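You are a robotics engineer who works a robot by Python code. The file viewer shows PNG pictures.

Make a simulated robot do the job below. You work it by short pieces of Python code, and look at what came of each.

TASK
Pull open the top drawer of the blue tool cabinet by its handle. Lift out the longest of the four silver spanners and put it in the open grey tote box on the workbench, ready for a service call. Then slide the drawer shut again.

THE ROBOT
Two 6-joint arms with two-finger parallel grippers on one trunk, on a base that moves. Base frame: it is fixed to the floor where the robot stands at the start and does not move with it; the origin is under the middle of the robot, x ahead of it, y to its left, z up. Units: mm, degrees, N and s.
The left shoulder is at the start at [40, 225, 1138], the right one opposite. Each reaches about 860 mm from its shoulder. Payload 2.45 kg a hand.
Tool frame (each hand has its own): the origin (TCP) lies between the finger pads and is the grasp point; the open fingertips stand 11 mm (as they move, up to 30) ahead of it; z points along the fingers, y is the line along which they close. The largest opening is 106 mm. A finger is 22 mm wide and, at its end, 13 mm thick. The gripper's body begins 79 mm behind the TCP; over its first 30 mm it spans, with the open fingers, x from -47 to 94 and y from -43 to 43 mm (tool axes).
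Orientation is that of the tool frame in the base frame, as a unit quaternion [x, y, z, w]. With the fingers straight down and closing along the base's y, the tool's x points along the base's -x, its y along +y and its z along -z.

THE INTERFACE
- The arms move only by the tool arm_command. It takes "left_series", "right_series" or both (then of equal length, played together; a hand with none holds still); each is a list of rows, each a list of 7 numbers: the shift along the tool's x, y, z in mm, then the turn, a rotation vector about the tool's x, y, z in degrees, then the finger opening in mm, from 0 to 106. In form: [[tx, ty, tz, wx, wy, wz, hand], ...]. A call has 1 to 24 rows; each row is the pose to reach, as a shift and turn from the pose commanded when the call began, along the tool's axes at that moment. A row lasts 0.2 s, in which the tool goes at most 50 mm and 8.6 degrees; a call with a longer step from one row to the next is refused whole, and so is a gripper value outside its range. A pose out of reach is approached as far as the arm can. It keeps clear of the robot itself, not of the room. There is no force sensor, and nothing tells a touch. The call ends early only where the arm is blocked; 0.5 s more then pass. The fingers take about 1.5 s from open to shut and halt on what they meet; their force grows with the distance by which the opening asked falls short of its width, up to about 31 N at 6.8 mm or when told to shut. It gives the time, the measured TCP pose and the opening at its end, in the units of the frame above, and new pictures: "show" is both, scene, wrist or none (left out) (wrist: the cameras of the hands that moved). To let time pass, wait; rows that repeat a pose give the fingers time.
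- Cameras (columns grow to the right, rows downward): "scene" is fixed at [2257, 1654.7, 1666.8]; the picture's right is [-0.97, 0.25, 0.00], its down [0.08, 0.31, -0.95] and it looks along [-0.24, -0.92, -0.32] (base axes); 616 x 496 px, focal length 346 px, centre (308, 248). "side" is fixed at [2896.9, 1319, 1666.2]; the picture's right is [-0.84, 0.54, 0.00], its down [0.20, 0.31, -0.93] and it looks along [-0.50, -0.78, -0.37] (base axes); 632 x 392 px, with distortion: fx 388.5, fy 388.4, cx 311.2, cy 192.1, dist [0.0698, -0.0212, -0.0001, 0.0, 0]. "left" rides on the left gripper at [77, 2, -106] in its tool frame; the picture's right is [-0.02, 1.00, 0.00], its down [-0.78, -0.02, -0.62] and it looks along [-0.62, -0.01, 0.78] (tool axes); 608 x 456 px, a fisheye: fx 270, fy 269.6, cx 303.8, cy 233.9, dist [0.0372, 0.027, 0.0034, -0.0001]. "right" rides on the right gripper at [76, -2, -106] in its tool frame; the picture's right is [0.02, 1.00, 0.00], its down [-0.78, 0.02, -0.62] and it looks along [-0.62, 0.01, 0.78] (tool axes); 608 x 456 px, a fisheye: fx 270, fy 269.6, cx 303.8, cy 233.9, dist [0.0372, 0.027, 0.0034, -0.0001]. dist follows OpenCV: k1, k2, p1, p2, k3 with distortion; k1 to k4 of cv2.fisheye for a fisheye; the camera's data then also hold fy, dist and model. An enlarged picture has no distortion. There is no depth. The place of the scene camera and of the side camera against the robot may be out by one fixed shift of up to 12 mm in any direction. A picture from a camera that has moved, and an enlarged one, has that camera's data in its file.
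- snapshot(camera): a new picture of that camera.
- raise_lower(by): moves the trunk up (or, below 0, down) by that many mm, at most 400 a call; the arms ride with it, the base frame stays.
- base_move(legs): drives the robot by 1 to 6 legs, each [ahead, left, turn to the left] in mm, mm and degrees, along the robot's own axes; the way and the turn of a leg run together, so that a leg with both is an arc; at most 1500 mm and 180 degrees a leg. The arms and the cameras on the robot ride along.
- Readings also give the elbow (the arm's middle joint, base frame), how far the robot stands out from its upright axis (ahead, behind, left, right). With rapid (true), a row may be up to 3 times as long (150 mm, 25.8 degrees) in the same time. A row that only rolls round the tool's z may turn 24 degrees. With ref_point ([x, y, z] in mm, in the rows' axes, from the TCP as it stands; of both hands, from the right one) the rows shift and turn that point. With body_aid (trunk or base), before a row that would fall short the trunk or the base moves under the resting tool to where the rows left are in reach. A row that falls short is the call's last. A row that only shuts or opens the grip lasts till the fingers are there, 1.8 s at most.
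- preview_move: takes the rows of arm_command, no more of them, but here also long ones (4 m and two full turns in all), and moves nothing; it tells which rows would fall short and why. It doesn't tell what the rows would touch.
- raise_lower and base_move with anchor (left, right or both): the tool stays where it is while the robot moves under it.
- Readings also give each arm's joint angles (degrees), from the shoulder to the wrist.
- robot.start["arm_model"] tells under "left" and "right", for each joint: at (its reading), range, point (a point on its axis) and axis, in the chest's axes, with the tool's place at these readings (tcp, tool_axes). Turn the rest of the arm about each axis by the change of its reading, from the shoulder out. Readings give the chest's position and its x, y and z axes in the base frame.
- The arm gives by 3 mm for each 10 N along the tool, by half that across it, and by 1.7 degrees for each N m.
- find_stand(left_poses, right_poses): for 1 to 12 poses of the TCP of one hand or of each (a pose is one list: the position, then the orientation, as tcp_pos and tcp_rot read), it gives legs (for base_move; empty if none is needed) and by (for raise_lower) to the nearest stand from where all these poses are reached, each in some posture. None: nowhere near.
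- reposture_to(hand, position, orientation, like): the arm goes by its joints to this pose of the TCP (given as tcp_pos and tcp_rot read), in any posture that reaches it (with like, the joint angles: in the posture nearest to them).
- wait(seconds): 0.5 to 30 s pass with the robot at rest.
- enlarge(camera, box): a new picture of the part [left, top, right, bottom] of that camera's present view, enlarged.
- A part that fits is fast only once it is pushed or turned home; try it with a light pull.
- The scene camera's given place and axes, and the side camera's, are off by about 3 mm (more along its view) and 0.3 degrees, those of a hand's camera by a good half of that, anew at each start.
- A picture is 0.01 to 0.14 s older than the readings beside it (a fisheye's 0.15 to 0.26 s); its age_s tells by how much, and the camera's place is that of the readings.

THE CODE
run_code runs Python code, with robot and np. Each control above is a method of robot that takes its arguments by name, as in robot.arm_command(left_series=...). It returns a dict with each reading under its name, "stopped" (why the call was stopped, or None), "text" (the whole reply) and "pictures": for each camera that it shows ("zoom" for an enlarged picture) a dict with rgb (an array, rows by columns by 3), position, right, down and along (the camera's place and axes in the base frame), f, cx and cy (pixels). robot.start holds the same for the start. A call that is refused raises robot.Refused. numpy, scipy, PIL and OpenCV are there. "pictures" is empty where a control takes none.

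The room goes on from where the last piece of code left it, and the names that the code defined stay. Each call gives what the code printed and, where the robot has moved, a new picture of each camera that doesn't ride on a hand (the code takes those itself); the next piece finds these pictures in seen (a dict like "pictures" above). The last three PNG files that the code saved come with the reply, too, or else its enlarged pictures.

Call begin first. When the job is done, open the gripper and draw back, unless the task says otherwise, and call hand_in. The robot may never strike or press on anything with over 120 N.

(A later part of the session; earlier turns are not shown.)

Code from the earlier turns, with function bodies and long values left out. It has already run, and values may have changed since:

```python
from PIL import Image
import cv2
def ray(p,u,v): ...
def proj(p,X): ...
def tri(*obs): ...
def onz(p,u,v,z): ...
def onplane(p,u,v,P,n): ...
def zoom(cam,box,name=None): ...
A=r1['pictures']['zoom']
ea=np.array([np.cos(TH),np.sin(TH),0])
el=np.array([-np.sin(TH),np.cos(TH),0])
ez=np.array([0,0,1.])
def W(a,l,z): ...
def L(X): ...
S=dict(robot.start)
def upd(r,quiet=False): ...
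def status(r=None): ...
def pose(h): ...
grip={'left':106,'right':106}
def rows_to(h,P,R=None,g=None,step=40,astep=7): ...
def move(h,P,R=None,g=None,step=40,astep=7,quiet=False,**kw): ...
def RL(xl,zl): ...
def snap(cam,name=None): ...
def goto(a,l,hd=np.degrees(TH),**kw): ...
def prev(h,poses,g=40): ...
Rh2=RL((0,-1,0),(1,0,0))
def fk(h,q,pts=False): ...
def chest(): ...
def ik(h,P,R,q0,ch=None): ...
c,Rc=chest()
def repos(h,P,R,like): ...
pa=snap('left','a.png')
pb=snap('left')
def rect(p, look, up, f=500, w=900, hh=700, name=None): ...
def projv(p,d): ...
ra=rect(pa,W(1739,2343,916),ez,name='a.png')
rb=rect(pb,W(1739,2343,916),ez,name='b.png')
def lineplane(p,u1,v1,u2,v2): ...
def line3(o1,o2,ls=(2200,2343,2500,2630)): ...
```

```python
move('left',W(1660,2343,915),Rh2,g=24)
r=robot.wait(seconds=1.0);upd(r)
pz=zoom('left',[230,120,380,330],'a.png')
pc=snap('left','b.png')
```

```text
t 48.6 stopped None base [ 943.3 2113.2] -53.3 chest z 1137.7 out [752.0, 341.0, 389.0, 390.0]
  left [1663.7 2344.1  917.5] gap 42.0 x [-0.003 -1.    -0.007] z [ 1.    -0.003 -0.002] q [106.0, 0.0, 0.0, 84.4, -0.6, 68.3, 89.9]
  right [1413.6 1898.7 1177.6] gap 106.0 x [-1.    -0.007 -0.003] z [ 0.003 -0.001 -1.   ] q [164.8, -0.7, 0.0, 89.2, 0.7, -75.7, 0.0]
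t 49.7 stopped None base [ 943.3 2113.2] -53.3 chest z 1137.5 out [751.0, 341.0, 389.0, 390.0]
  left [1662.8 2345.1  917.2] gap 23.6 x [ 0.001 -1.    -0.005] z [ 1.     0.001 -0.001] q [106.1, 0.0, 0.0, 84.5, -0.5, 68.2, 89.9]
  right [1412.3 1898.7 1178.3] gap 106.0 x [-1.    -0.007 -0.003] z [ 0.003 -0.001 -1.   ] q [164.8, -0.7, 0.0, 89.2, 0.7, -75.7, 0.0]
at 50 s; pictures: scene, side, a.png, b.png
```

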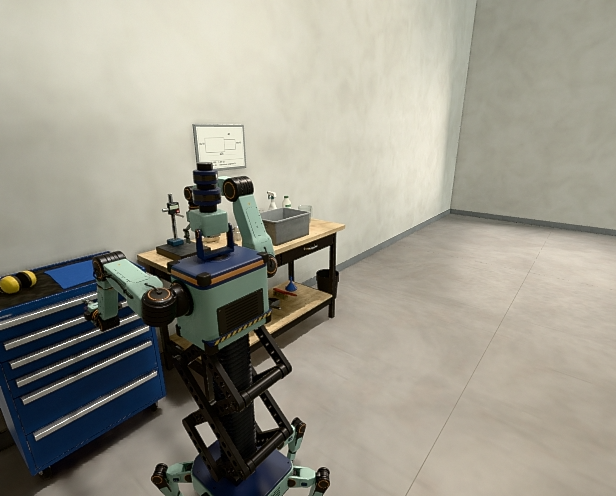

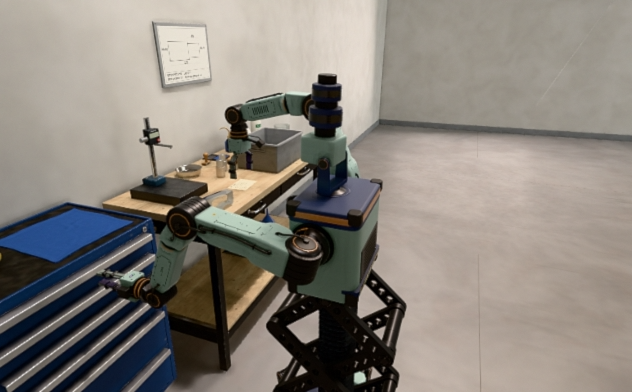

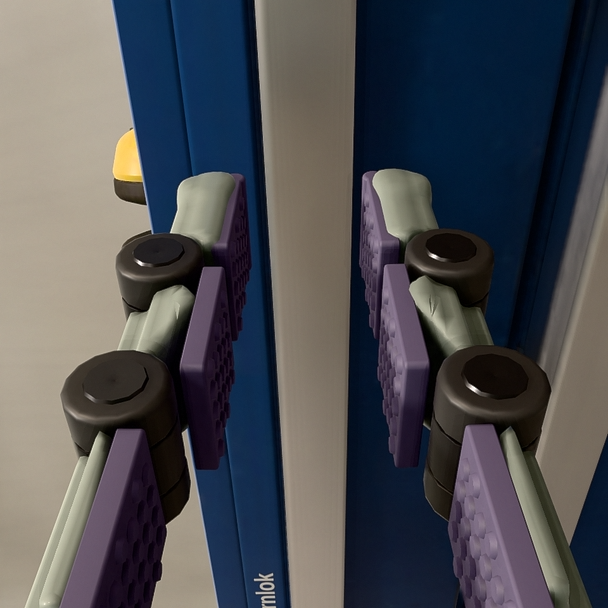

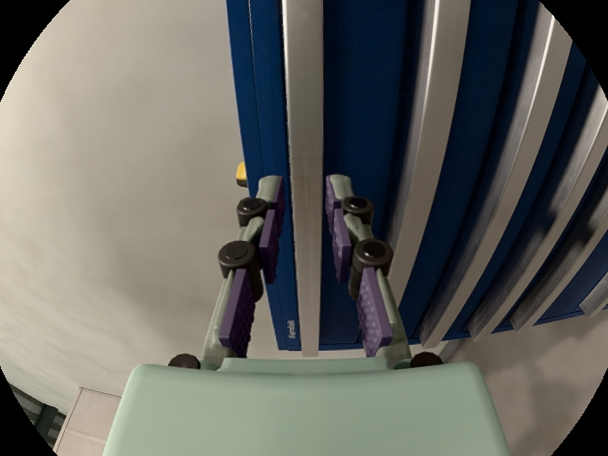

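```python
p0,R0=pose('left')
for uv in [(243,175),(226,250),(223,268),(205,372),(363,173),(380,247),(384,265),(405,365)]:
    X=onplane(pz,*uv,p0+R0.apply([11,0,0]),R0.apply([1,0,0]));print(uv,R0.inv().apply(X-p0).round(1))
```

```text
(243, 175) [ 11.  -11.3  29.5]
(226, 250) [ 11.1 -12.5   0.8]
(223, 268) [ 11.  -12.5  -4.9]
(205, 372) [ 11.  -12.8 -31. ]
(363, 173) [11.1 13.1 29.3]
(380, 247) [11.  14.1  0.7]
(384, 265) [11.  14.3 -4.9]
(405, 365) [ 11.   14.9 -30.3]
at 50 s; pictures: none, as the robot has not moved
```

```python
def setgrip(h,g,n=1,quiet=False):
    grip[h]=g
    r=robot.arm_command(**{h+'_series':[[0,0,0,0,0,0,g]]*n});upd(r,quiet);return r
setgrip('left',52,2,True)
move('left',W(1700,2343,915),Rh2,step=20,quiet=True)
upd(robot.wait(seconds=0.5),True)
move('left',W(1735,2343,915),Rh2,step=10)
upd(robot.wait(seconds=0.5))
pc=snap('left','a.png')
zoom('side',[60,220,180,320],'b.png');
```

```text
t 53.7 stopped None base [ 943.3 2113.2] -53.3 chest z 1137.5 out [825.0, 341.0, 389.0, 390.0]
  left [1737.6 2343.   912.8] gap 52.3 x [ 0.001 -1.    -0.   ] z [ 1.     0.001 -0.006] q [97.1, -0.2, 0.0, 60.1, -0.4, 52.6, 90.2]
  right [1412.5 1898.7 1178.2] gap 106.0 x [-1.    -0.007 -0.003] z [ 0.003 -0.001 -1.   ] q [164.9, -0.7, 0.0, 89.2, 0.7, -75.7, 0.0]
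t 54.2 stopped None base [ 943.3 2113.2] -53.3 chest z 1137.5 out [825.0, 341.0, 389.0, 390.0]
  left [1737.5 2342.8  913.1] gap 52.3 x [ 0.001 -1.    -0.   ] z [ 1.     0.001 -0.006] q [97.2, -0.2, 0.0, 60.2, -0.4, 52.6, 90.2]
  right [1412.6 1898.8 1178.1] gap 106.0 x [-1.    -0.007 -0.003] z [ 0.003 -0.001 -1.   ] q [164.8, -0.7, 0.0, 89.2, 0.7, -75.7, 0.0]
at 54 s; pictures: scene, side, a.png, b.png
```

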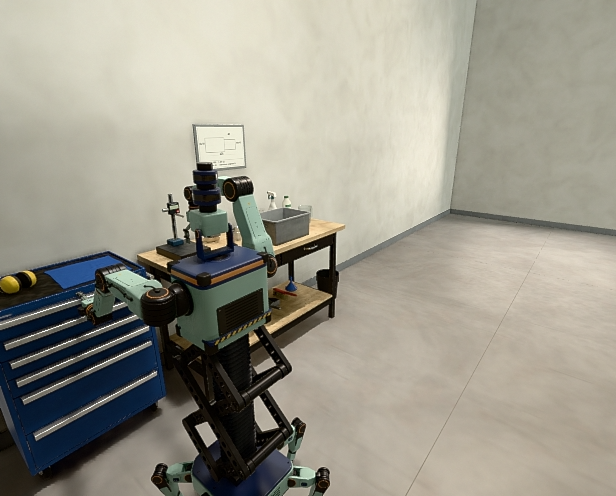

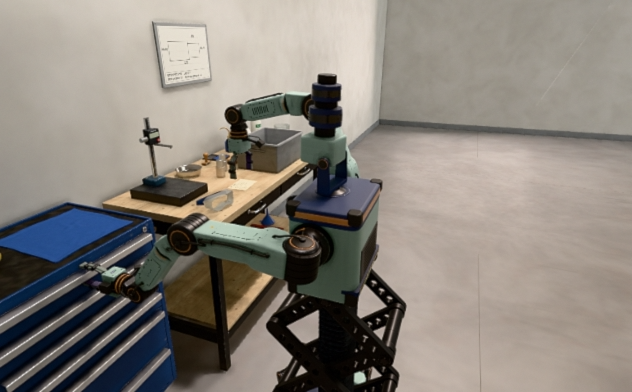

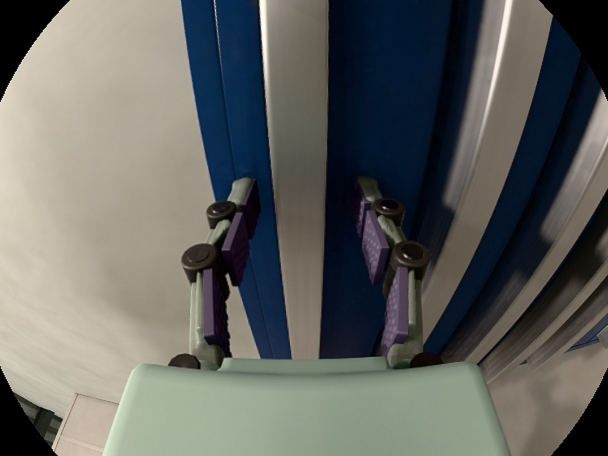

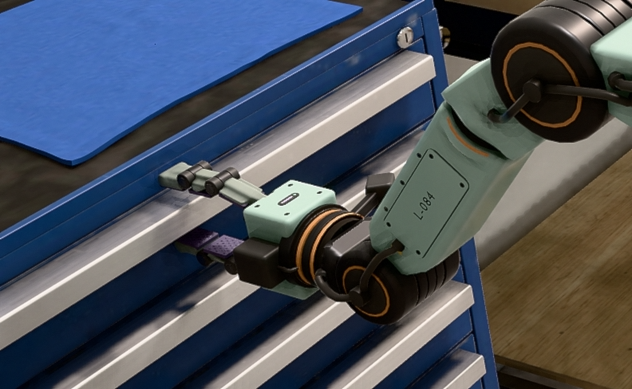

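```python
def rel(h,d,g=None,step=10,quiet=False,hold=0):
    if g is not None:grip[h]=g
    p0,R0=pose(h);d=R0.inv().apply(W(*d));n=int(max(1,np.ceil(np.linalg.norm(d)/step)))
    assert n+hold<=24
    rows=[[*map(float,d*i/n),0,0,0,grip[h]] for i in range(1,n+1)];rows+=[rows[-1]]*hold
    r=robot.arm_command(**{h+'_series':rows});upd(r,quiet)
    if r['stopped'] or 'short' in r['text']: print(r['text'])
    return r
rel('left',(0,0,2.5),quiet=True)
setgrip('left',0,3)
rel('left',(-40,0,0),step=5)
pc=snap('left','a.png')
zoom('side',[60,220,180,320],'b.png');
```

```text
t 56.3 stopped None base [ 943.3 2113.2] -53.3 chest z 1137.5 out [827.0, 341.0, 389.0, 390.0]
  left [1737.6 2343.3  917.3] gap 23.1 x [ 0.    -1.    -0.001] z [1.    0.    0.015] q [96.8, -0.3, 0.0, 59.9, -0.4, 53.9, 90.2]
  right [1412.8 1898.8 1178.1] gap 106.0 x [-1.    -0.007 -0.003] z [ 0.003 -0.001 -1.   ] q [164.8, -0.7, 0.0, 89.2, 0.7, -75.7, 0.0]
t 58.6 stopped None base [ 943.3 2113.2] -53.3 chest z 1138.4 out [788.0, 341.0, 389.0, 390.0]
  left [1699.1 2342.6  915.4] gap 23.1 x [-0. -1.  0.] z [ 1.   -0.    0.01] q [102.1, -0.2, 0.0, 73.6, -0.4, 62.2, 90.2]
  right [1412.8 1898.1 1178.4] gap 106.0 x [-1.    -0.007 -0.003] z [ 0.003 -0.001 -1.   ] q [164.8, -0.7, 0.0, 89.2, 0.7, -75.7, 0.0]
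at 59 s; pictures: scene, side, a.png, b.png
```

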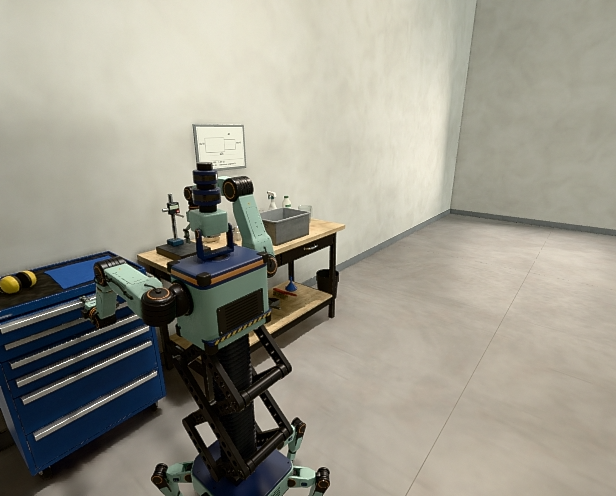

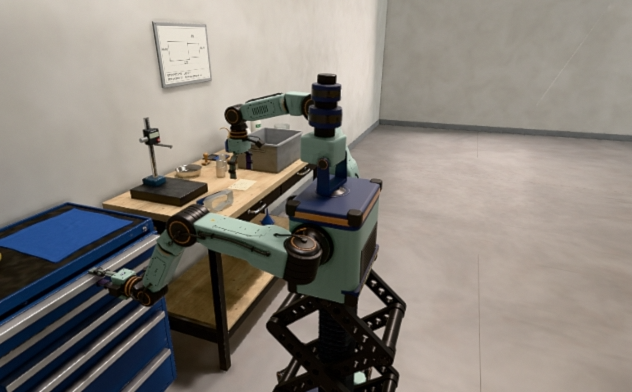

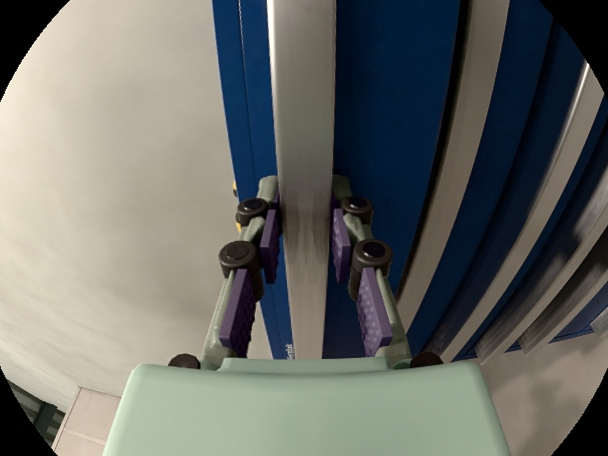

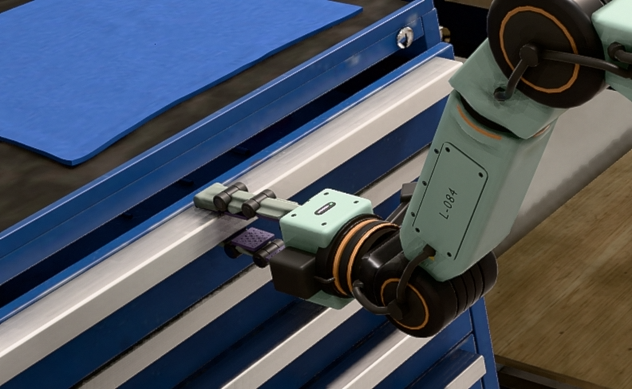

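```python
rel('left',(-110,0,0),step=8)
rel('left',(-110,0,0),step=8)
pc=snap('left','a.png')
zoom('side',[0,190,240,370],'b.png');
zoom('scene',[0,240,200,400],'c.png');
```

```text
t 61.9 stopped None base [ 943.4 2113.2] -53.3 chest z 1138.3 out [678.0, 341.0, 389.0, 390.0]
  left [1588.5 2342.2  916.2] gap 23.1 x [-0.002 -1.    -0.   ] z [ 1.    -0.002  0.004] q [110.3, -0.2, 0.0, 102.1, -0.5, 82.1, 90.1]
  right [1413.2 1898.2 1178.3] gap 106.0 x [-1.    -0.007  0.   ] z [ 0.  0. -1.] q [164.8, -0.7, 0.0, 89.2, 0.7, -75.7, 0.0]
t 65.2 stopped None base [ 943.3 2113.2] -53.3 chest z 1138.0 out [569.0, 341.0, 389.0, 390.0]
  left [1479.9 2342.6  916.1] gap 23.1 x [-0.008 -1.     0.001] z [ 1.    -0.008  0.009] q [111.5, 0.6, 0.0, 122.9, -1.5, 101.9, 89.5]
  right [1412.4 1899.  1178.5] gap 106.0 x [-1.    -0.007  0.   ] z [ 0.  0. -1.] q [164.8, -0.7, 0.0, 89.2, 0.7, -75.7, 0.0]
at 65 s; pictures: scene, side, a.png, b.png, c.png
```

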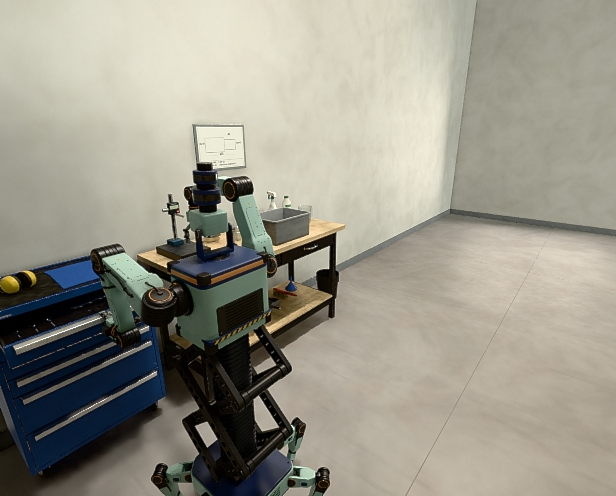

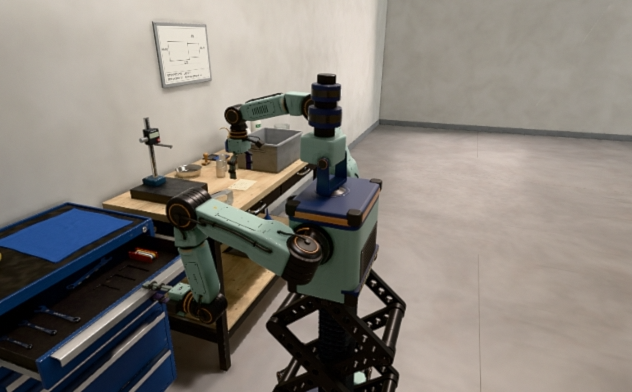

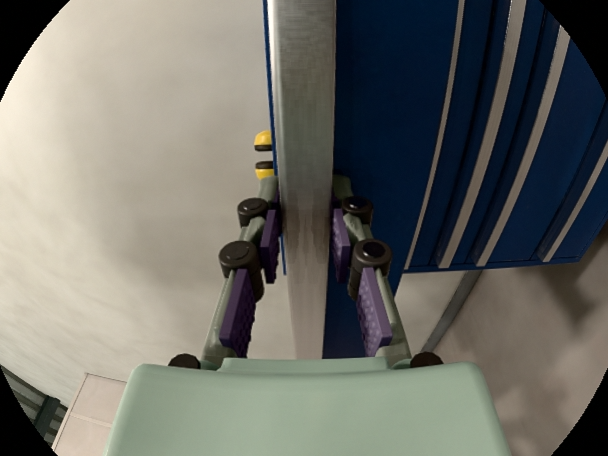

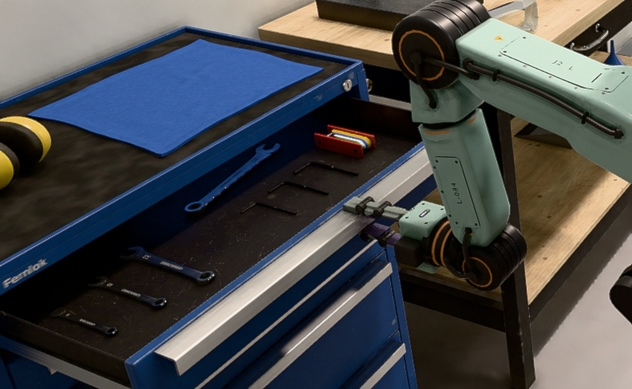

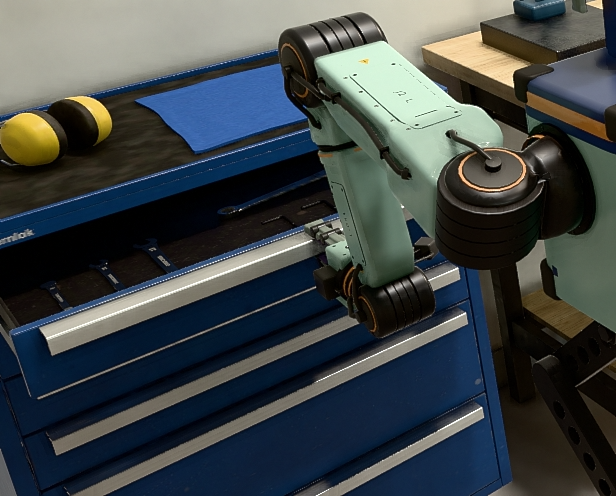

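```python
for i in range(3):
    a0=L(S['left_tcp_pos'])[0]
    rel('left',(-20,0,0),step=5)
    if a0-L(S['left_tcp_pos'])[0]<16: print('resistance');break
pc=snap('left','a.png')
sb=zoom('side',[0,220,200,380],'b.png');
sc=zoom('scene',[0,260,160,380],'c.png');
```

```text
t 66.4 stopped None base [ 943.4 2113.2] -53.3 chest z 1137.9 out [549.0, 341.0, 389.0, 390.0]
  left [1460.5 2343.5  916.5] gap 23.1 x [-0.009 -1.     0.001] z [ 1.    -0.009  0.003] q [111.2, 0.8, 0.0, 126.2, -1.8, 105.4, 89.3]
  right [1412.8 1899.  1178.4] gap 106.0 x [-1.    -0.007  0.   ] z [ 0.  0. -1.] q [164.8, -0.7, 0.0, 89.2, 0.7, -75.7, 0.0]
t 67.7 stopped None base [ 943.4 2113.2] -53.3 chest z 1138.0 out [529.0, 341.0, 389.0, 390.0]
  left [1440.4 2342.5  916.1] gap 23.1 x [-0.008 -1.    -0.   ] z [ 1.    -0.008  0.004] q [110.3, 1.0, 0.0, 129.4, -2.1, 109.4, 89.0]
  right [1412.5 1899.1 1178.5] gap 106.0 x [-1.    -0.007  0.   ] z [ 0.  0. -1.] q [164.8, -0.7, 0.0, 89.2, 0.7, -75.7, 0.0]
t 69.1 stopped None base [ 943.3 2113.2] -53.3 chest z 1138.0 out [515.0, 341.0, 389.0, 390.0]
  left [1420.1 2343.1  916.5] gap 23.1 x [-0.008 -1.     0.001] z [ 1.    -0.008  0.009] q [109.2, 0.9, 0.0, 132.2, -2.0, 113.4, 88.9]
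  right [1412.1 1899.4 1178.7] gap 106.0 x [-1.    -0.007  0.   ] z [ 0.  0. -1.] q [164.8, -0.7, 0.0, 89.2, 0.7, -75.7, 0.0]
at 69 s; pictures: scene, side, a.png, b.png, c.png
```

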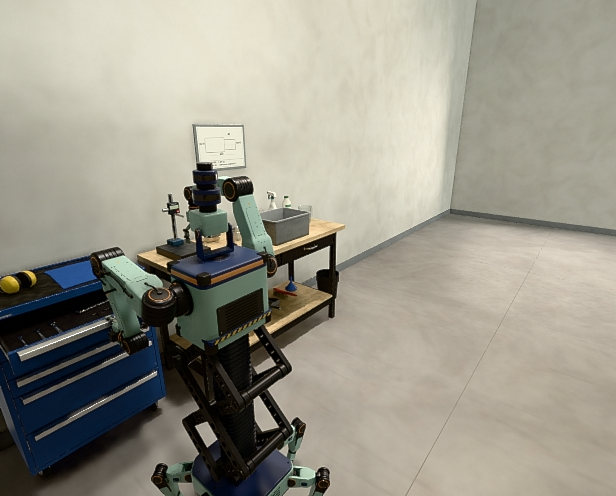

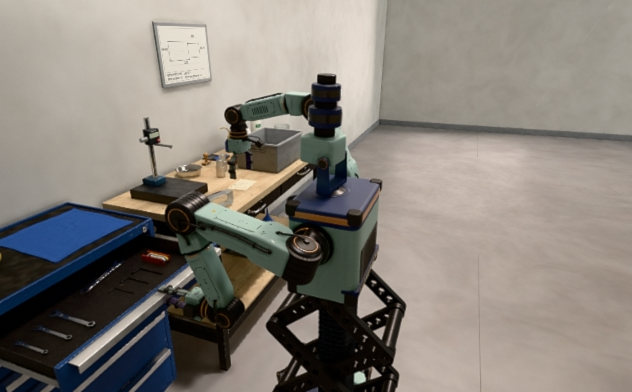

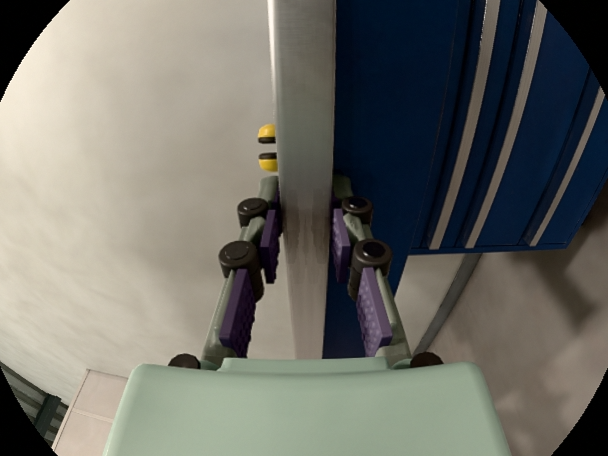

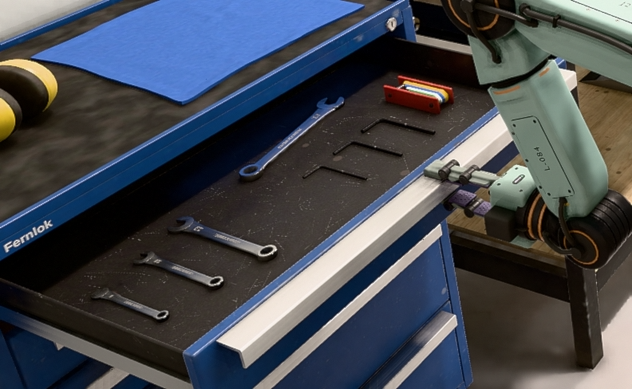

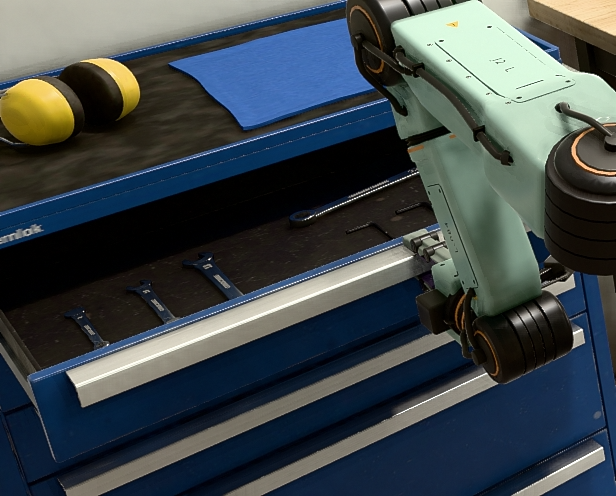

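```python
X,e=tri((sb,250,172),(sc,301,217));print(L(X),e)
X2,e=tri((sb,183,223),(sc,197,260));print(L(X2),e)
zf=(X[2]+X2[2])/2
for n,(p,q) in {'long':((240,178),(341,97)),'s3':((168,221),(277,254)),'s2':((135,256),(224,284)),'s1':((92,291),(169,317))}.items():
    a=L(onz(sb,*p,zf));b=L(onz(sb,*q,zf));print(n,a,b,np.linalg.norm(a-b).round())
print('hex',[L(onz(sb,*p,zf)) for p in [(303,177),(320,167),(367,178),(333,153),(352,143),(402,155),(361,132),(381,120),(435,132),(385,102),(440,113)]])
print('lock',L(tri((sb,393,23),(A,272,90))[0]))
```

```text
[1757.5 2353.5  861.4] [2.2, 2.2]
[1745.  2465.6  859.4] [3.7, 3.7]
long [1763.  2364.9  860.4] [1797.1 2150.8  860.4] 217.0
s3 [1770.4 2466.2  860.4] [1586.8 2462.   860.4] 184.0
s2 [1746.3 2528.1  860.4] [1601.7 2523.8  860.4] 145.0
s1 [1735.6 2588.4  860.4] [1613.4 2584.8  860.4] 122.0
hex [array([1683.7, 2331.5,  860.4]), array([1680.2, 2305.3,  860.4]), array([1599.4, 2301.2,  860.4]), array([1689.7, 2272.6,  860.4]), array([1683.4, 2243.3,  860.4]), array([1593.6, 2240.5,  860.4]), array([1692.8, 2216.1,  860.4]), array([1689. , 2179.8,  860.4]), array([1590. , 2176.1,  860.4]), array([1721.2, 2137.1,  860.4]), array([1618.7, 2131.4,  860.4])]
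lock [1760.6 2057.6  951.1]
at 69 s; pictures: none, as the robot has not moved
```

```python
setgrip('left',52,2)
r=robot.base_move(legs=[[-160,0,0]],anchor='left');upd(r)
pc=snap('left','a.png')
```

```text
t 70.2 stopped None base [ 943.3 2113.2] -53.3 chest z 1137.4 out [513.0, 341.0, 389.0, 390.0]
  left [1419.  2344.5  919.7] gap 52.0 x [ 0.001 -1.    -0.   ] z [ 1.     0.001 -0.006] q [110.3, 0.7, 0.0, 133.2, -1.2, 112.5, 89.2]
  right [1411.5 1899.1 1178.8] gap 106.0 x [-1.    -0.007 -0.003] z [ 0.003 -0.001 -1.   ] q [164.8, -0.7, 0.0, 89.2, 0.7, -75.7, 0.0]
t 75.0 stopped None base [ 786.5 2109.2] -53.3 chest z 1138.0 out [666.0, 328.0, 390.0, 388.0]
  left [1419.8 2344.8  920.3] gap 52.0 x [ 0.001 -1.    -0.001] z [ 1.     0.001 -0.009] q [111.6, 0.3, 0.0, 104.8, -0.7, 82.9, 89.9]
  right [1253.  1897.  1178.7] gap 106.0 x [-1.    -0.007 -0.001] z [ 0.001 -0.002 -1.   ] q [165.0, -0.7, 0.0, 89.3, 0.7, -75.7, 0.0]
at 75 s; pictures: scene, side, a.png
```

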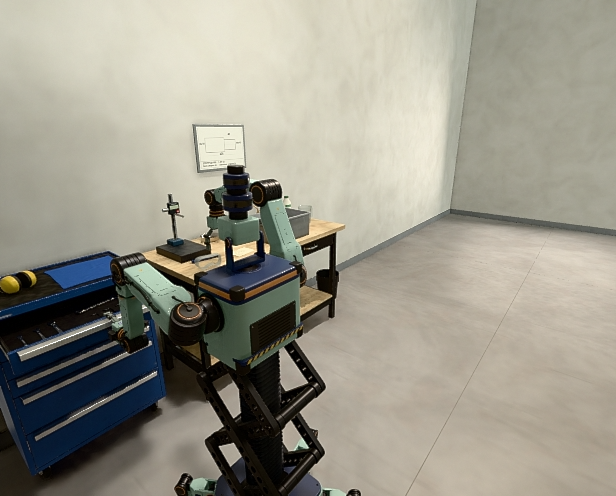

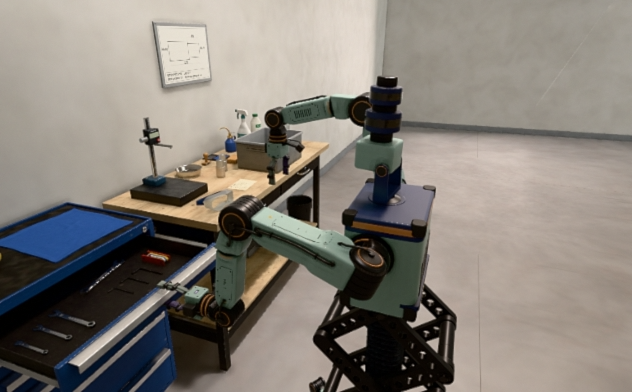

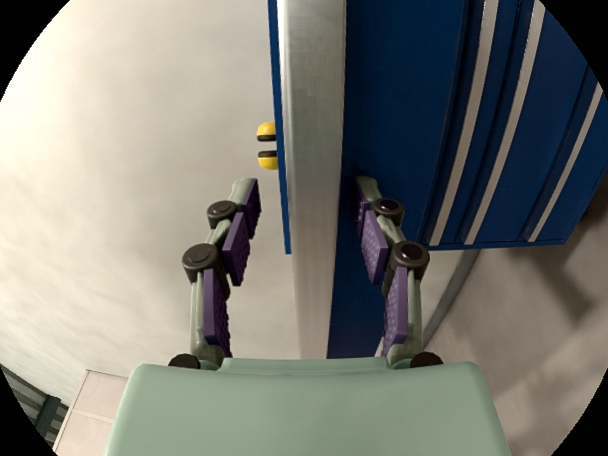

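```python
rel('left',(0,0,-4.5),quiet=True)
setgrip('left',0,3)
a0=L(S['left_tcp_pos'])[0]
def lipw(p):
    row=p['rgb'][100].astype(int);g=(row[:,0]>70)&(row[:,2]-row[:,0]<25)
    i=305;j=305
    while g[i] and i>250:i-=1
    while g[j] and j<360:j+=1
    return i,j
print(lipw(snap('left')))
for i in range(6):
    rel('left',(-12,0,0),step=4,quiet=True,hold=1)
    a=L(S['left_tcp_pos']);lag=a[0]-(a0-12*(i+1));print(a,'lag',round(lag,1),S['left_finger_gap'],lipw(snap('left')))
    if lag>5:break
pc=snap('left','a.png')
sb=zoom('side',[0,220,220,392],'b.png');
```

```text
t 77.5 stopped None base [ 786.4 2109.1] -53.3 chest z 1138.8 out [668.0, 328.0, 390.0, 388.0]
  left [1419.1 2345.2  914.9] gap 23.2 x [ 0.    -1.    -0.001] z [1.    0.    0.015] q [110.2, 0.4, 0.0, 103.7, -0.9, 84.4, 89.9]
  right [1251.7 1897.1 1177.6] gap 106.0 x [-1.    -0.007 -0.003] z [ 0.003 -0.001 -1.   ] q [165.0, -0.8, 0.0, 89.4, 0.7, -75.6, 0.0]
(250, 334)
[1410.5 2345.   916.3] lag 3.4 23.2 (250, 334)
[1397.5 2344.1  915.7] lag 2.4 23.2 (250, 334)
[1385.7 2343.1  917. ] lag 2.6 23.2 (250, 334)
[1371.3 2343.2  916.2] lag 0.2 23.2 (250, 334)
[1360.9 2344.4  916.3] lag 1.8 23.2 (250, 334)
[1360.8 2344.5  916.3] lag 13.7 22.9 (250, 334)
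at 84 s; pictures: scene, side, a.png, b.png
```

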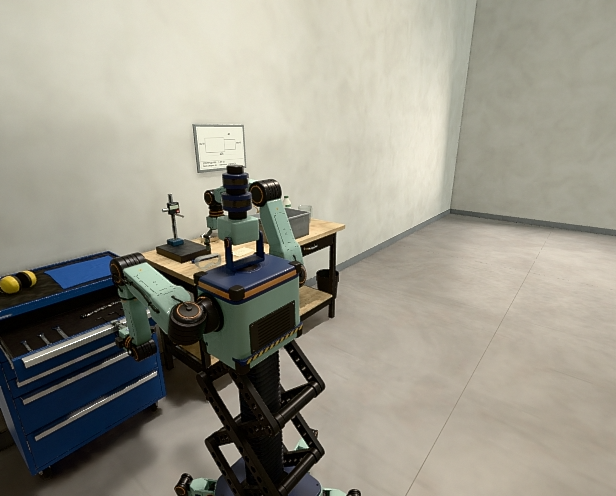

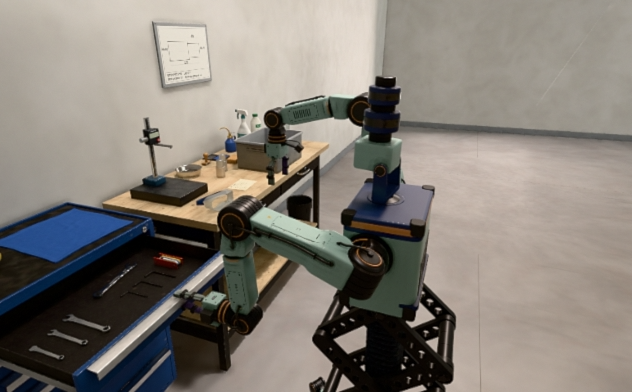

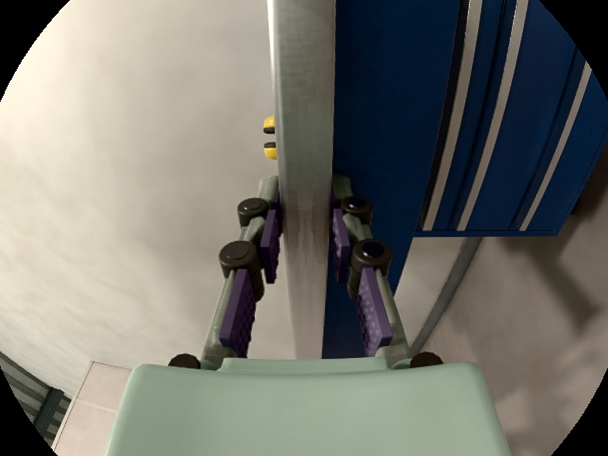

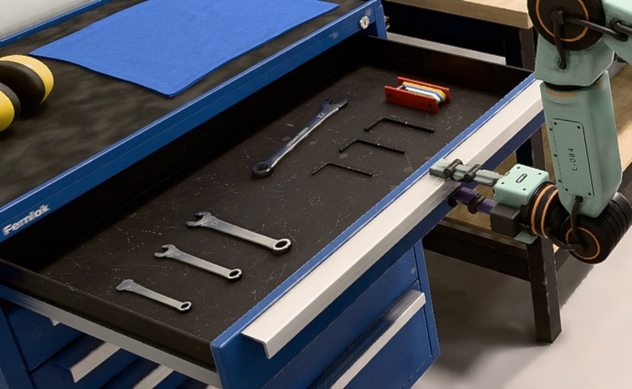

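```python
rel('left',(11,0,0),step=6)
setgrip('left',52,2,True)
rel('left',(-70,0,0),step=12)
move('left',W(1320,2343,1060),Rh2)
Rd=RL((-1,0,0),(0,0,-1))
for R,like in ((RL((0,-1,0),(0,0,-1)),[150,0,0,90,0,-60,90]),(RL((0,1,0),(0,0,-1)),[150,0,0,90,0,-60,-90])):
    print(ik('left',W(1320,2343,1130),R,like))
    for ab in (1050,1100,1150):
        print(ab,ik('left',W(1730,2260,880),R,like,(W(ab,2035,1138),Rc)))
```

```text
t 85.2 stopped None base [ 786.4 2109.1] -53.3 chest z 1137.3 out [610.0, 329.0, 390.0, 388.0]
  left [1360.8 2344.5  916.3] gap 22.9 x [-0.    -1.     0.003] z [1.    0.    0.017] q [111.4, 0.5, 0.0, 115.3, -0.8, 94.9, 89.8]
  right [1251.4 1897.3 1179.4] gap 106.0 x [-1.    -0.007  0.002] z [-0.002 -0.001 -1.   ] q [165.0, -0.8, 0.0, 89.4, 0.7, -75.6, 0.0]
t 88.0 stopped None base [ 786.4 2109.1] -53.3 chest z 1138.6 out [536.0, 329.0, 390.0, 388.0]
  left [1289.8 2341.9  916.2] gap 51.6 x [ 0.001 -1.    -0.002] z [ 1.     0.001 -0.01 ] q [111.1, 0.4, 0.0, 128.2, -0.8, 106.7, 89.5]
  right [1251.  1896.8 1178.7] gap 106.0 x [-1.    -0.007  0.002] z [-0.002 -0.001 -1.   ] q [165.0, -0.7, 0.0, 89.4, 0.7, -75.6, 0.0]
t 89.6 stopped None base [ 786.4 2109.1] -53.3 chest z 1137.8 out [567.0, 329.0, 390.0, 388.0]
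  left [1320.5 2344.3 1060. ] gap 51.6 x [-0. -1.  0.] z [ 1.    -0.     0.001] q [141.0, 1.2, 0.0, 136.8, -1.1, 86.0, 89.1]
  right [1253.1 1897.4 1177.4] gap 106.0 x [-1.    -0.007  0.002] z [-0.002 -0.001 -1.   ] q [165.0, -0.8, 0.0, 89.4, 0.7, -75.6, 0.0]
(array([150.5,  -0. ,   0. ,  76.6,   0. , -73.8,  89.5]), 0.0)
1050 (array([ 91.6,  -0.5,   0. ,  10.7,  -0. , -80.9,  90. ]), 0.5)
1100 (array([113.6,  -0.6,   0. ,  55.9,   0.2, -57.6,  89.9]), 0.0)
1150 (array([122.7,  -0.7,   0. ,  75.3,   0.4, -47.4,  89.8]), 0.0)
(array([150.6,  -0. ,   0. ,  76.7,  -0. , -73.8, -90.5]), 0.0)
1050 (array([ 91.6,  -0.5,   0. ,  10.7,  -0. , -80.9, -90. ]), 0.4)
1100 (array([113.6,  -0.6,   0. ,  55.9,   0.2, -57.6, -90.1]), 0.0)
1150 (array([122.7,  -0.6,   0. ,  75.3,   0.4, -47.4, -90.2]), 0.0)
at 90 s; pictures: scene, side
```

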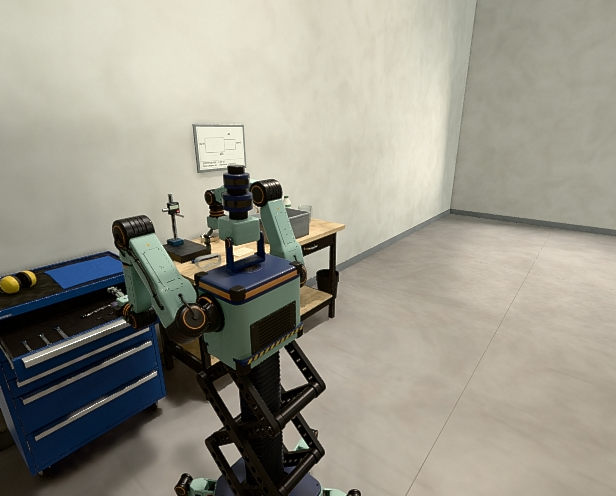

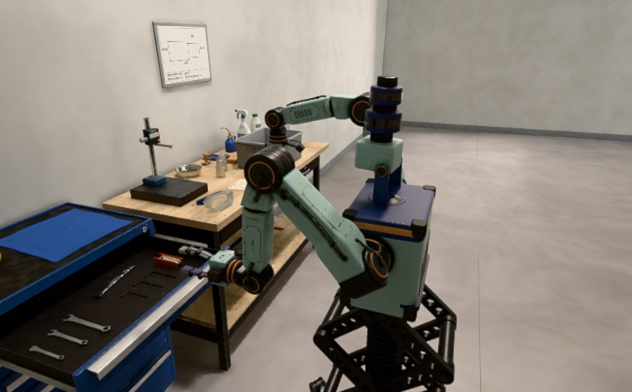

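```python
Rg=RL((0,-1,0),(0,0,-1))
move('left',W(1330,2343,1120),Rh2,quiet=True)
repos('left',W(1300,2335,1150),Rg,[150,0,0,80,0,-74,90])
s1=zoom('side',[280,180,480,392],'a.png')
s2=zoom('scene',[150,250,360,496],'b.png')
```

```text
ik [154.7  -1.    0.   79.6   0.9 -75.1  89.7] 0.0
t 95.0 stopped None base [ 786.4 2109.1] -53.3 chest z 1137.9 out [564.0, 329.0, 390.0, 388.0]
  left [1299.6 2335.8 1150.6] gap 51.6 x [-0.002 -1.    -0.001] z [ 0.003  0.001 -1.   ] q [154.9, -1.1, 0.0, 79.9, 1.0, -74.8, 89.7]
  right [1252.4 1896.8 1179.2] gap 106.0 x [-1.    -0.007  0.002] z [-0.002 -0.001 -1.   ] q [165.0, -0.7, 0.0, 89.4, 0.7, -75.6, 0.0]
at 95 s; pictures: scene, side, a.png, b.png
```

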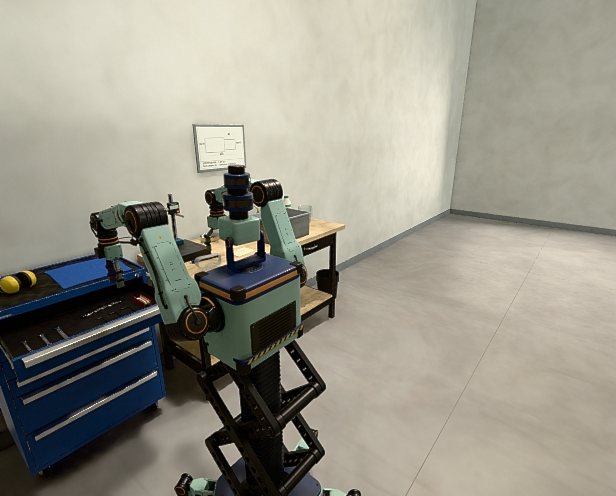

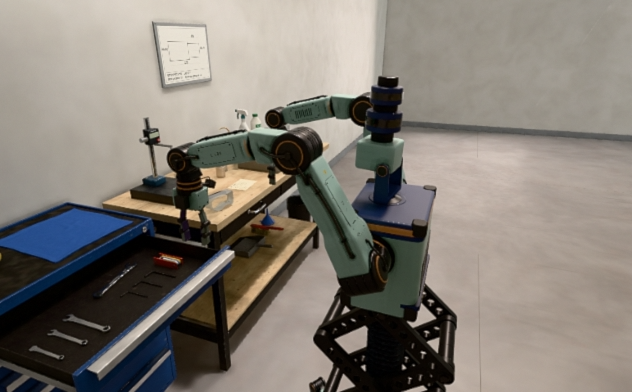

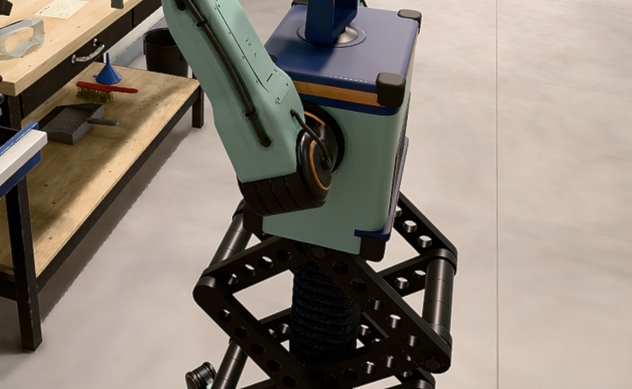

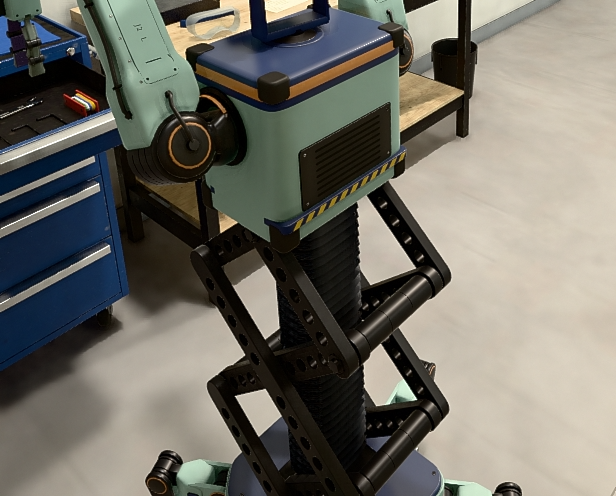

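```python
for n,o in {'front hinge':((s1,203,293),(s2,200,259)),'rear hinge':((s1,436,362),(s2,346,366)),'chest rear top':((s1,391,82),(s2,273,80)),'chest rear bot':((s1,372,255),(s2,285,246))}.items():
    X,e=tri(*o);print(n,L(X)-[786.4,2109.1,0],e)
print(S['text'])
```

```text
front hinge [177.8 117.8 807.1] [0.4, 0.4]
rear hinge [-191.   115.1  797.8] [0.7, 0.7]
chest rear top [ -82.3  128.6 1247.6] [0.1, 0.1]
chest rear bot [-83.5 129.  971.8] [0.1, 0.1]
clock: 95.0
left_tcp_pos: [2653.0, 326.2, 1150.6]
left_tcp_rot: [-0.309, 0.951, -0.001, 0.001]
left_finger_gap: 51.6
left_joint angles: [154.9, -1.1, 0.0, 79.9, 1.0, -74.8, 89.7]
left_elbow: [2467.3, 576.6, 1420.2]
right_tcp_pos: [2270.5, 105.7, 1179.2]
right_tcp_rot: [0.45, 0.893, 0.0, -0.001]
right_finger_gap: 106.0
right_joint angles: [165.0, -0.7, 0.0, 89.4, 0.7, -75.6, 0.0]
right_elbow: [2087.7, 357.6, 1443.6]
trunk travel left (down, up): [-250.0, 255.0]
robot x, y, heading: [2167.5, 607.3, -53.3]
stands out: [564.0, 329.0, 390.0, 388.0]
chest position: [2168.6, 611.8, 1137.9]
chest axes: [[0.5963, -0.8028, 0.0003], [0.8028, 0.5963, 0.0], [-0.0002, 0.0002, 1.0]]
at 95 s; pictures: none, as the robot has not moved
```

```python
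goto(1105,2040,hd=S['robot x, y, heading'][2])
setgrip('left',106,2,True)
move('left',W(1620,2280,1100),Rg)
q1=snap('left','a.png')
def ortho(p,z,a0,a1,l0,l1,res=1.0,name=None,grid=50,gain=1.0):
    # top view: up = +a, left = +l
    aa=np.arange(a1,a0,-res);ll=np.arange(l1,l0,-res)
    X=aa[:,None,None]*ea+ll[None,:,None]*el+z*ez
    mx,my=projv(p,X-p['position']);im=cv2.remap(p['rgb'],mx,my,cv2.INTER_CUBIC)
    if gain!=1: im=(255*(im/255.)**(1/gain)).astype(np.uint8)
    if grid:
        for a in range(int(np.ceil(a0/grid))*grid,int(a1),grid):
            y=int(round((a1-a)/res));cv2.line(im,(0,y),(12,y),(255,255,0),1);cv2.putText(im,str(a),(14,y+4),0,.4,(255,255,0),1)
        for l in range(int(np.ceil(l0/grid))*grid,int(l1),grid):
            x=int(round((l1-l)/res));cv2.line(im,(x,0),(x,12),(255,255,0),1);cv2.putText(im,str(l),(x-16,24),0,.4,(255,255,0),1)
    if name:Image.fromarray(im).save(name)
    return im
ortho(q1,858,1380,1900,1980,2720,0.8,'b.png',gain=1.4);
```

```text
t 99.6 stopped None base [1108.4 2042.3] -53.8 chest z 1137.7 out [567.0, 341.0, 390.0, 388.0]
  left [1627.7 2263.6 1146.6] gap 51.6 x [-0.008 -1.     0.002] z [-0.001 -0.002 -1.   ] q [154.8, -1.1, 0.0, 79.9, 1.0, -74.9, 89.7]
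  right [1576.9 1826.5 1177.8] gap 106.0 x [-1.    -0.003  0.003] z [-0.003 -0.004 -1.   ] q [165.0, -0.8, 0.0, 89.3, 0.8, -75.7, 0.0]
t 102.6 stopped None base [1108.1 2042.4] -53.8 chest z 1138.0 out [588.0, 341.0, 390.0, 388.0]
  left [1620.7 2280.6 1099.1] gap 106.1 x [ 0. -1. -0.] z [ 0.  0. -1.] q [153.4, 1.8, 0.0, 87.2, -1.7, -66.1, 89.8]
  right [1573.6 1823.4 1178.4] gap 106.0 x [-1.    -0.001  0.   ] z [ 0.  0. -1.] q [165.0, -0.7, 0.0, 89.3, 0.7, -75.7, 0.0]
at 103 s; pictures: scene, side, a.png, b.png
```

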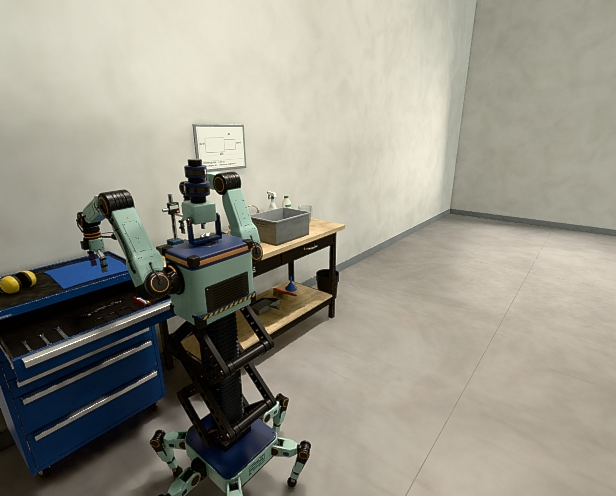

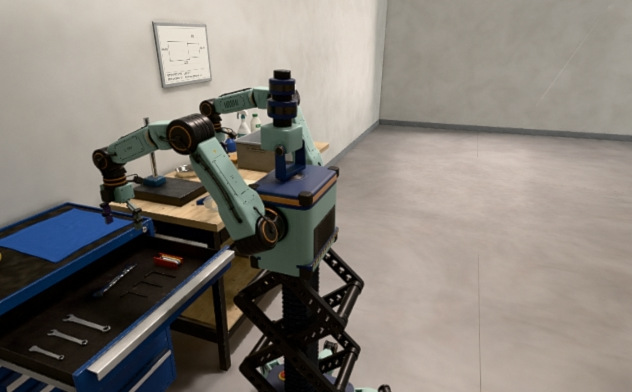

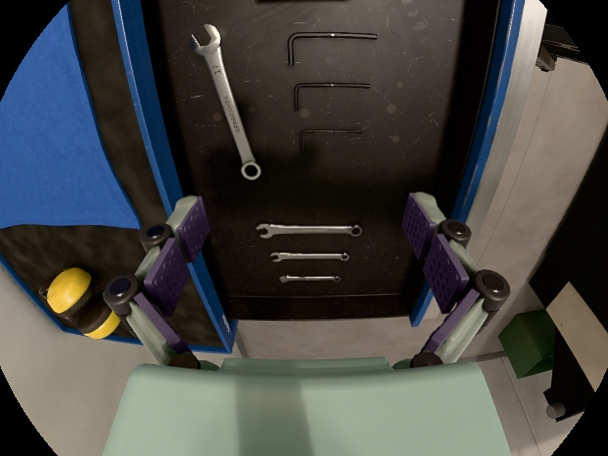

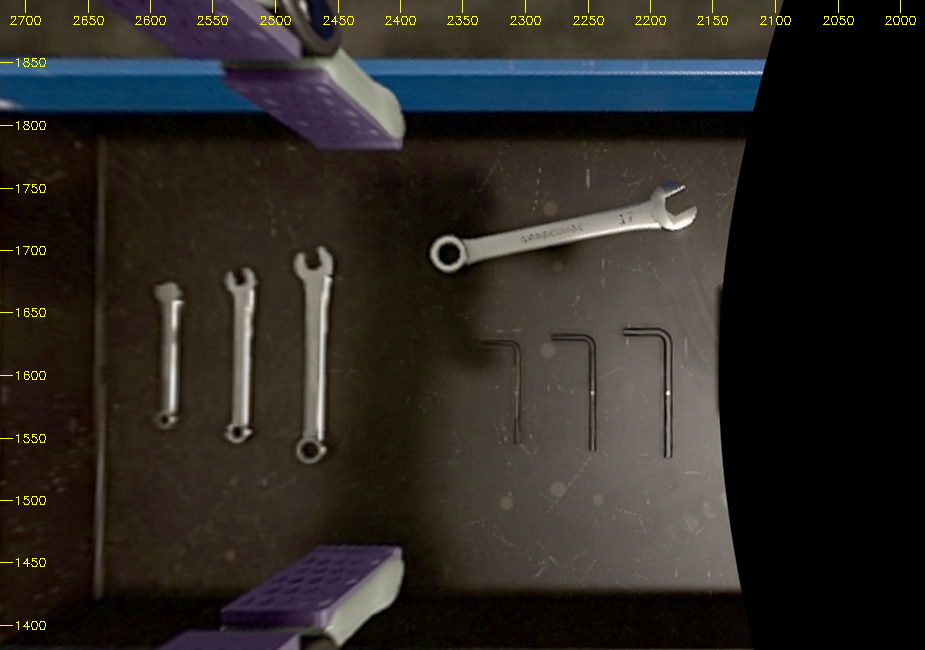

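```python
move('left',W(1560,2220,1020),Rg,quiet=True);upd(robot.wait(seconds=0.5))
q2=snap('left')
move('left',W(1690,2220,1030),Rg,quiet=True);upd(robot.wait(seconds=0.5))
q3=snap('left')
o1=ortho(q1,858,1480,1800,2120,2420,0.4,'a.png',gain=1.4)
o2=ortho(q2,858,1480,1800,2120,2420,0.4,'b.png',gain=1.4)
o3=ortho(q3,858,1480,1800,2120,2420,0.4,'c.png',gain=1.4)
```

```text
t 104.3 stopped None base [1108.1 2042.4] -53.8 chest z 1138.2 out [525.0, 341.0, 390.0, 388.0]
  left [1557.8 2221.  1018. ] gap 106.1 x [ 0.    -1.     0.001] z [ 0.004 -0.001 -1.   ] q [157.0, -11.0, 0.0, 108.2, 13.4, -49.1, 85.4]
  right [1574.3 1824.3 1179.4] gap 106.0 x [-1.    -0.001  0.   ] z [ 0.  0. -1.] q [165.0, -0.7, 0.0, 89.3, 0.7, -75.7, 0.0]
t 107.1 stopped None base [1108.1 2042.4] -53.8 chest z 1138.3 out [658.0, 341.0, 390.0, 388.0]
  left [1690.2 2217.8 1033.7] gap 106.1 x [ 0.    -1.    -0.001] z [-0.008  0.001 -1.   ] q [136.0, -6.3, 0.0, 69.9, 4.9, -66.5, 92.3]
  right [1574.5 1823.2 1178.6] gap 106.0 x [-1.    -0.001  0.   ] z [ 0.  0. -1.] q [165.0, -0.7, 0.0, 89.3, 0.7, -75.7, 0.0]
at 107 s; pictures: scene, side, a.png, b.png, c.png
```

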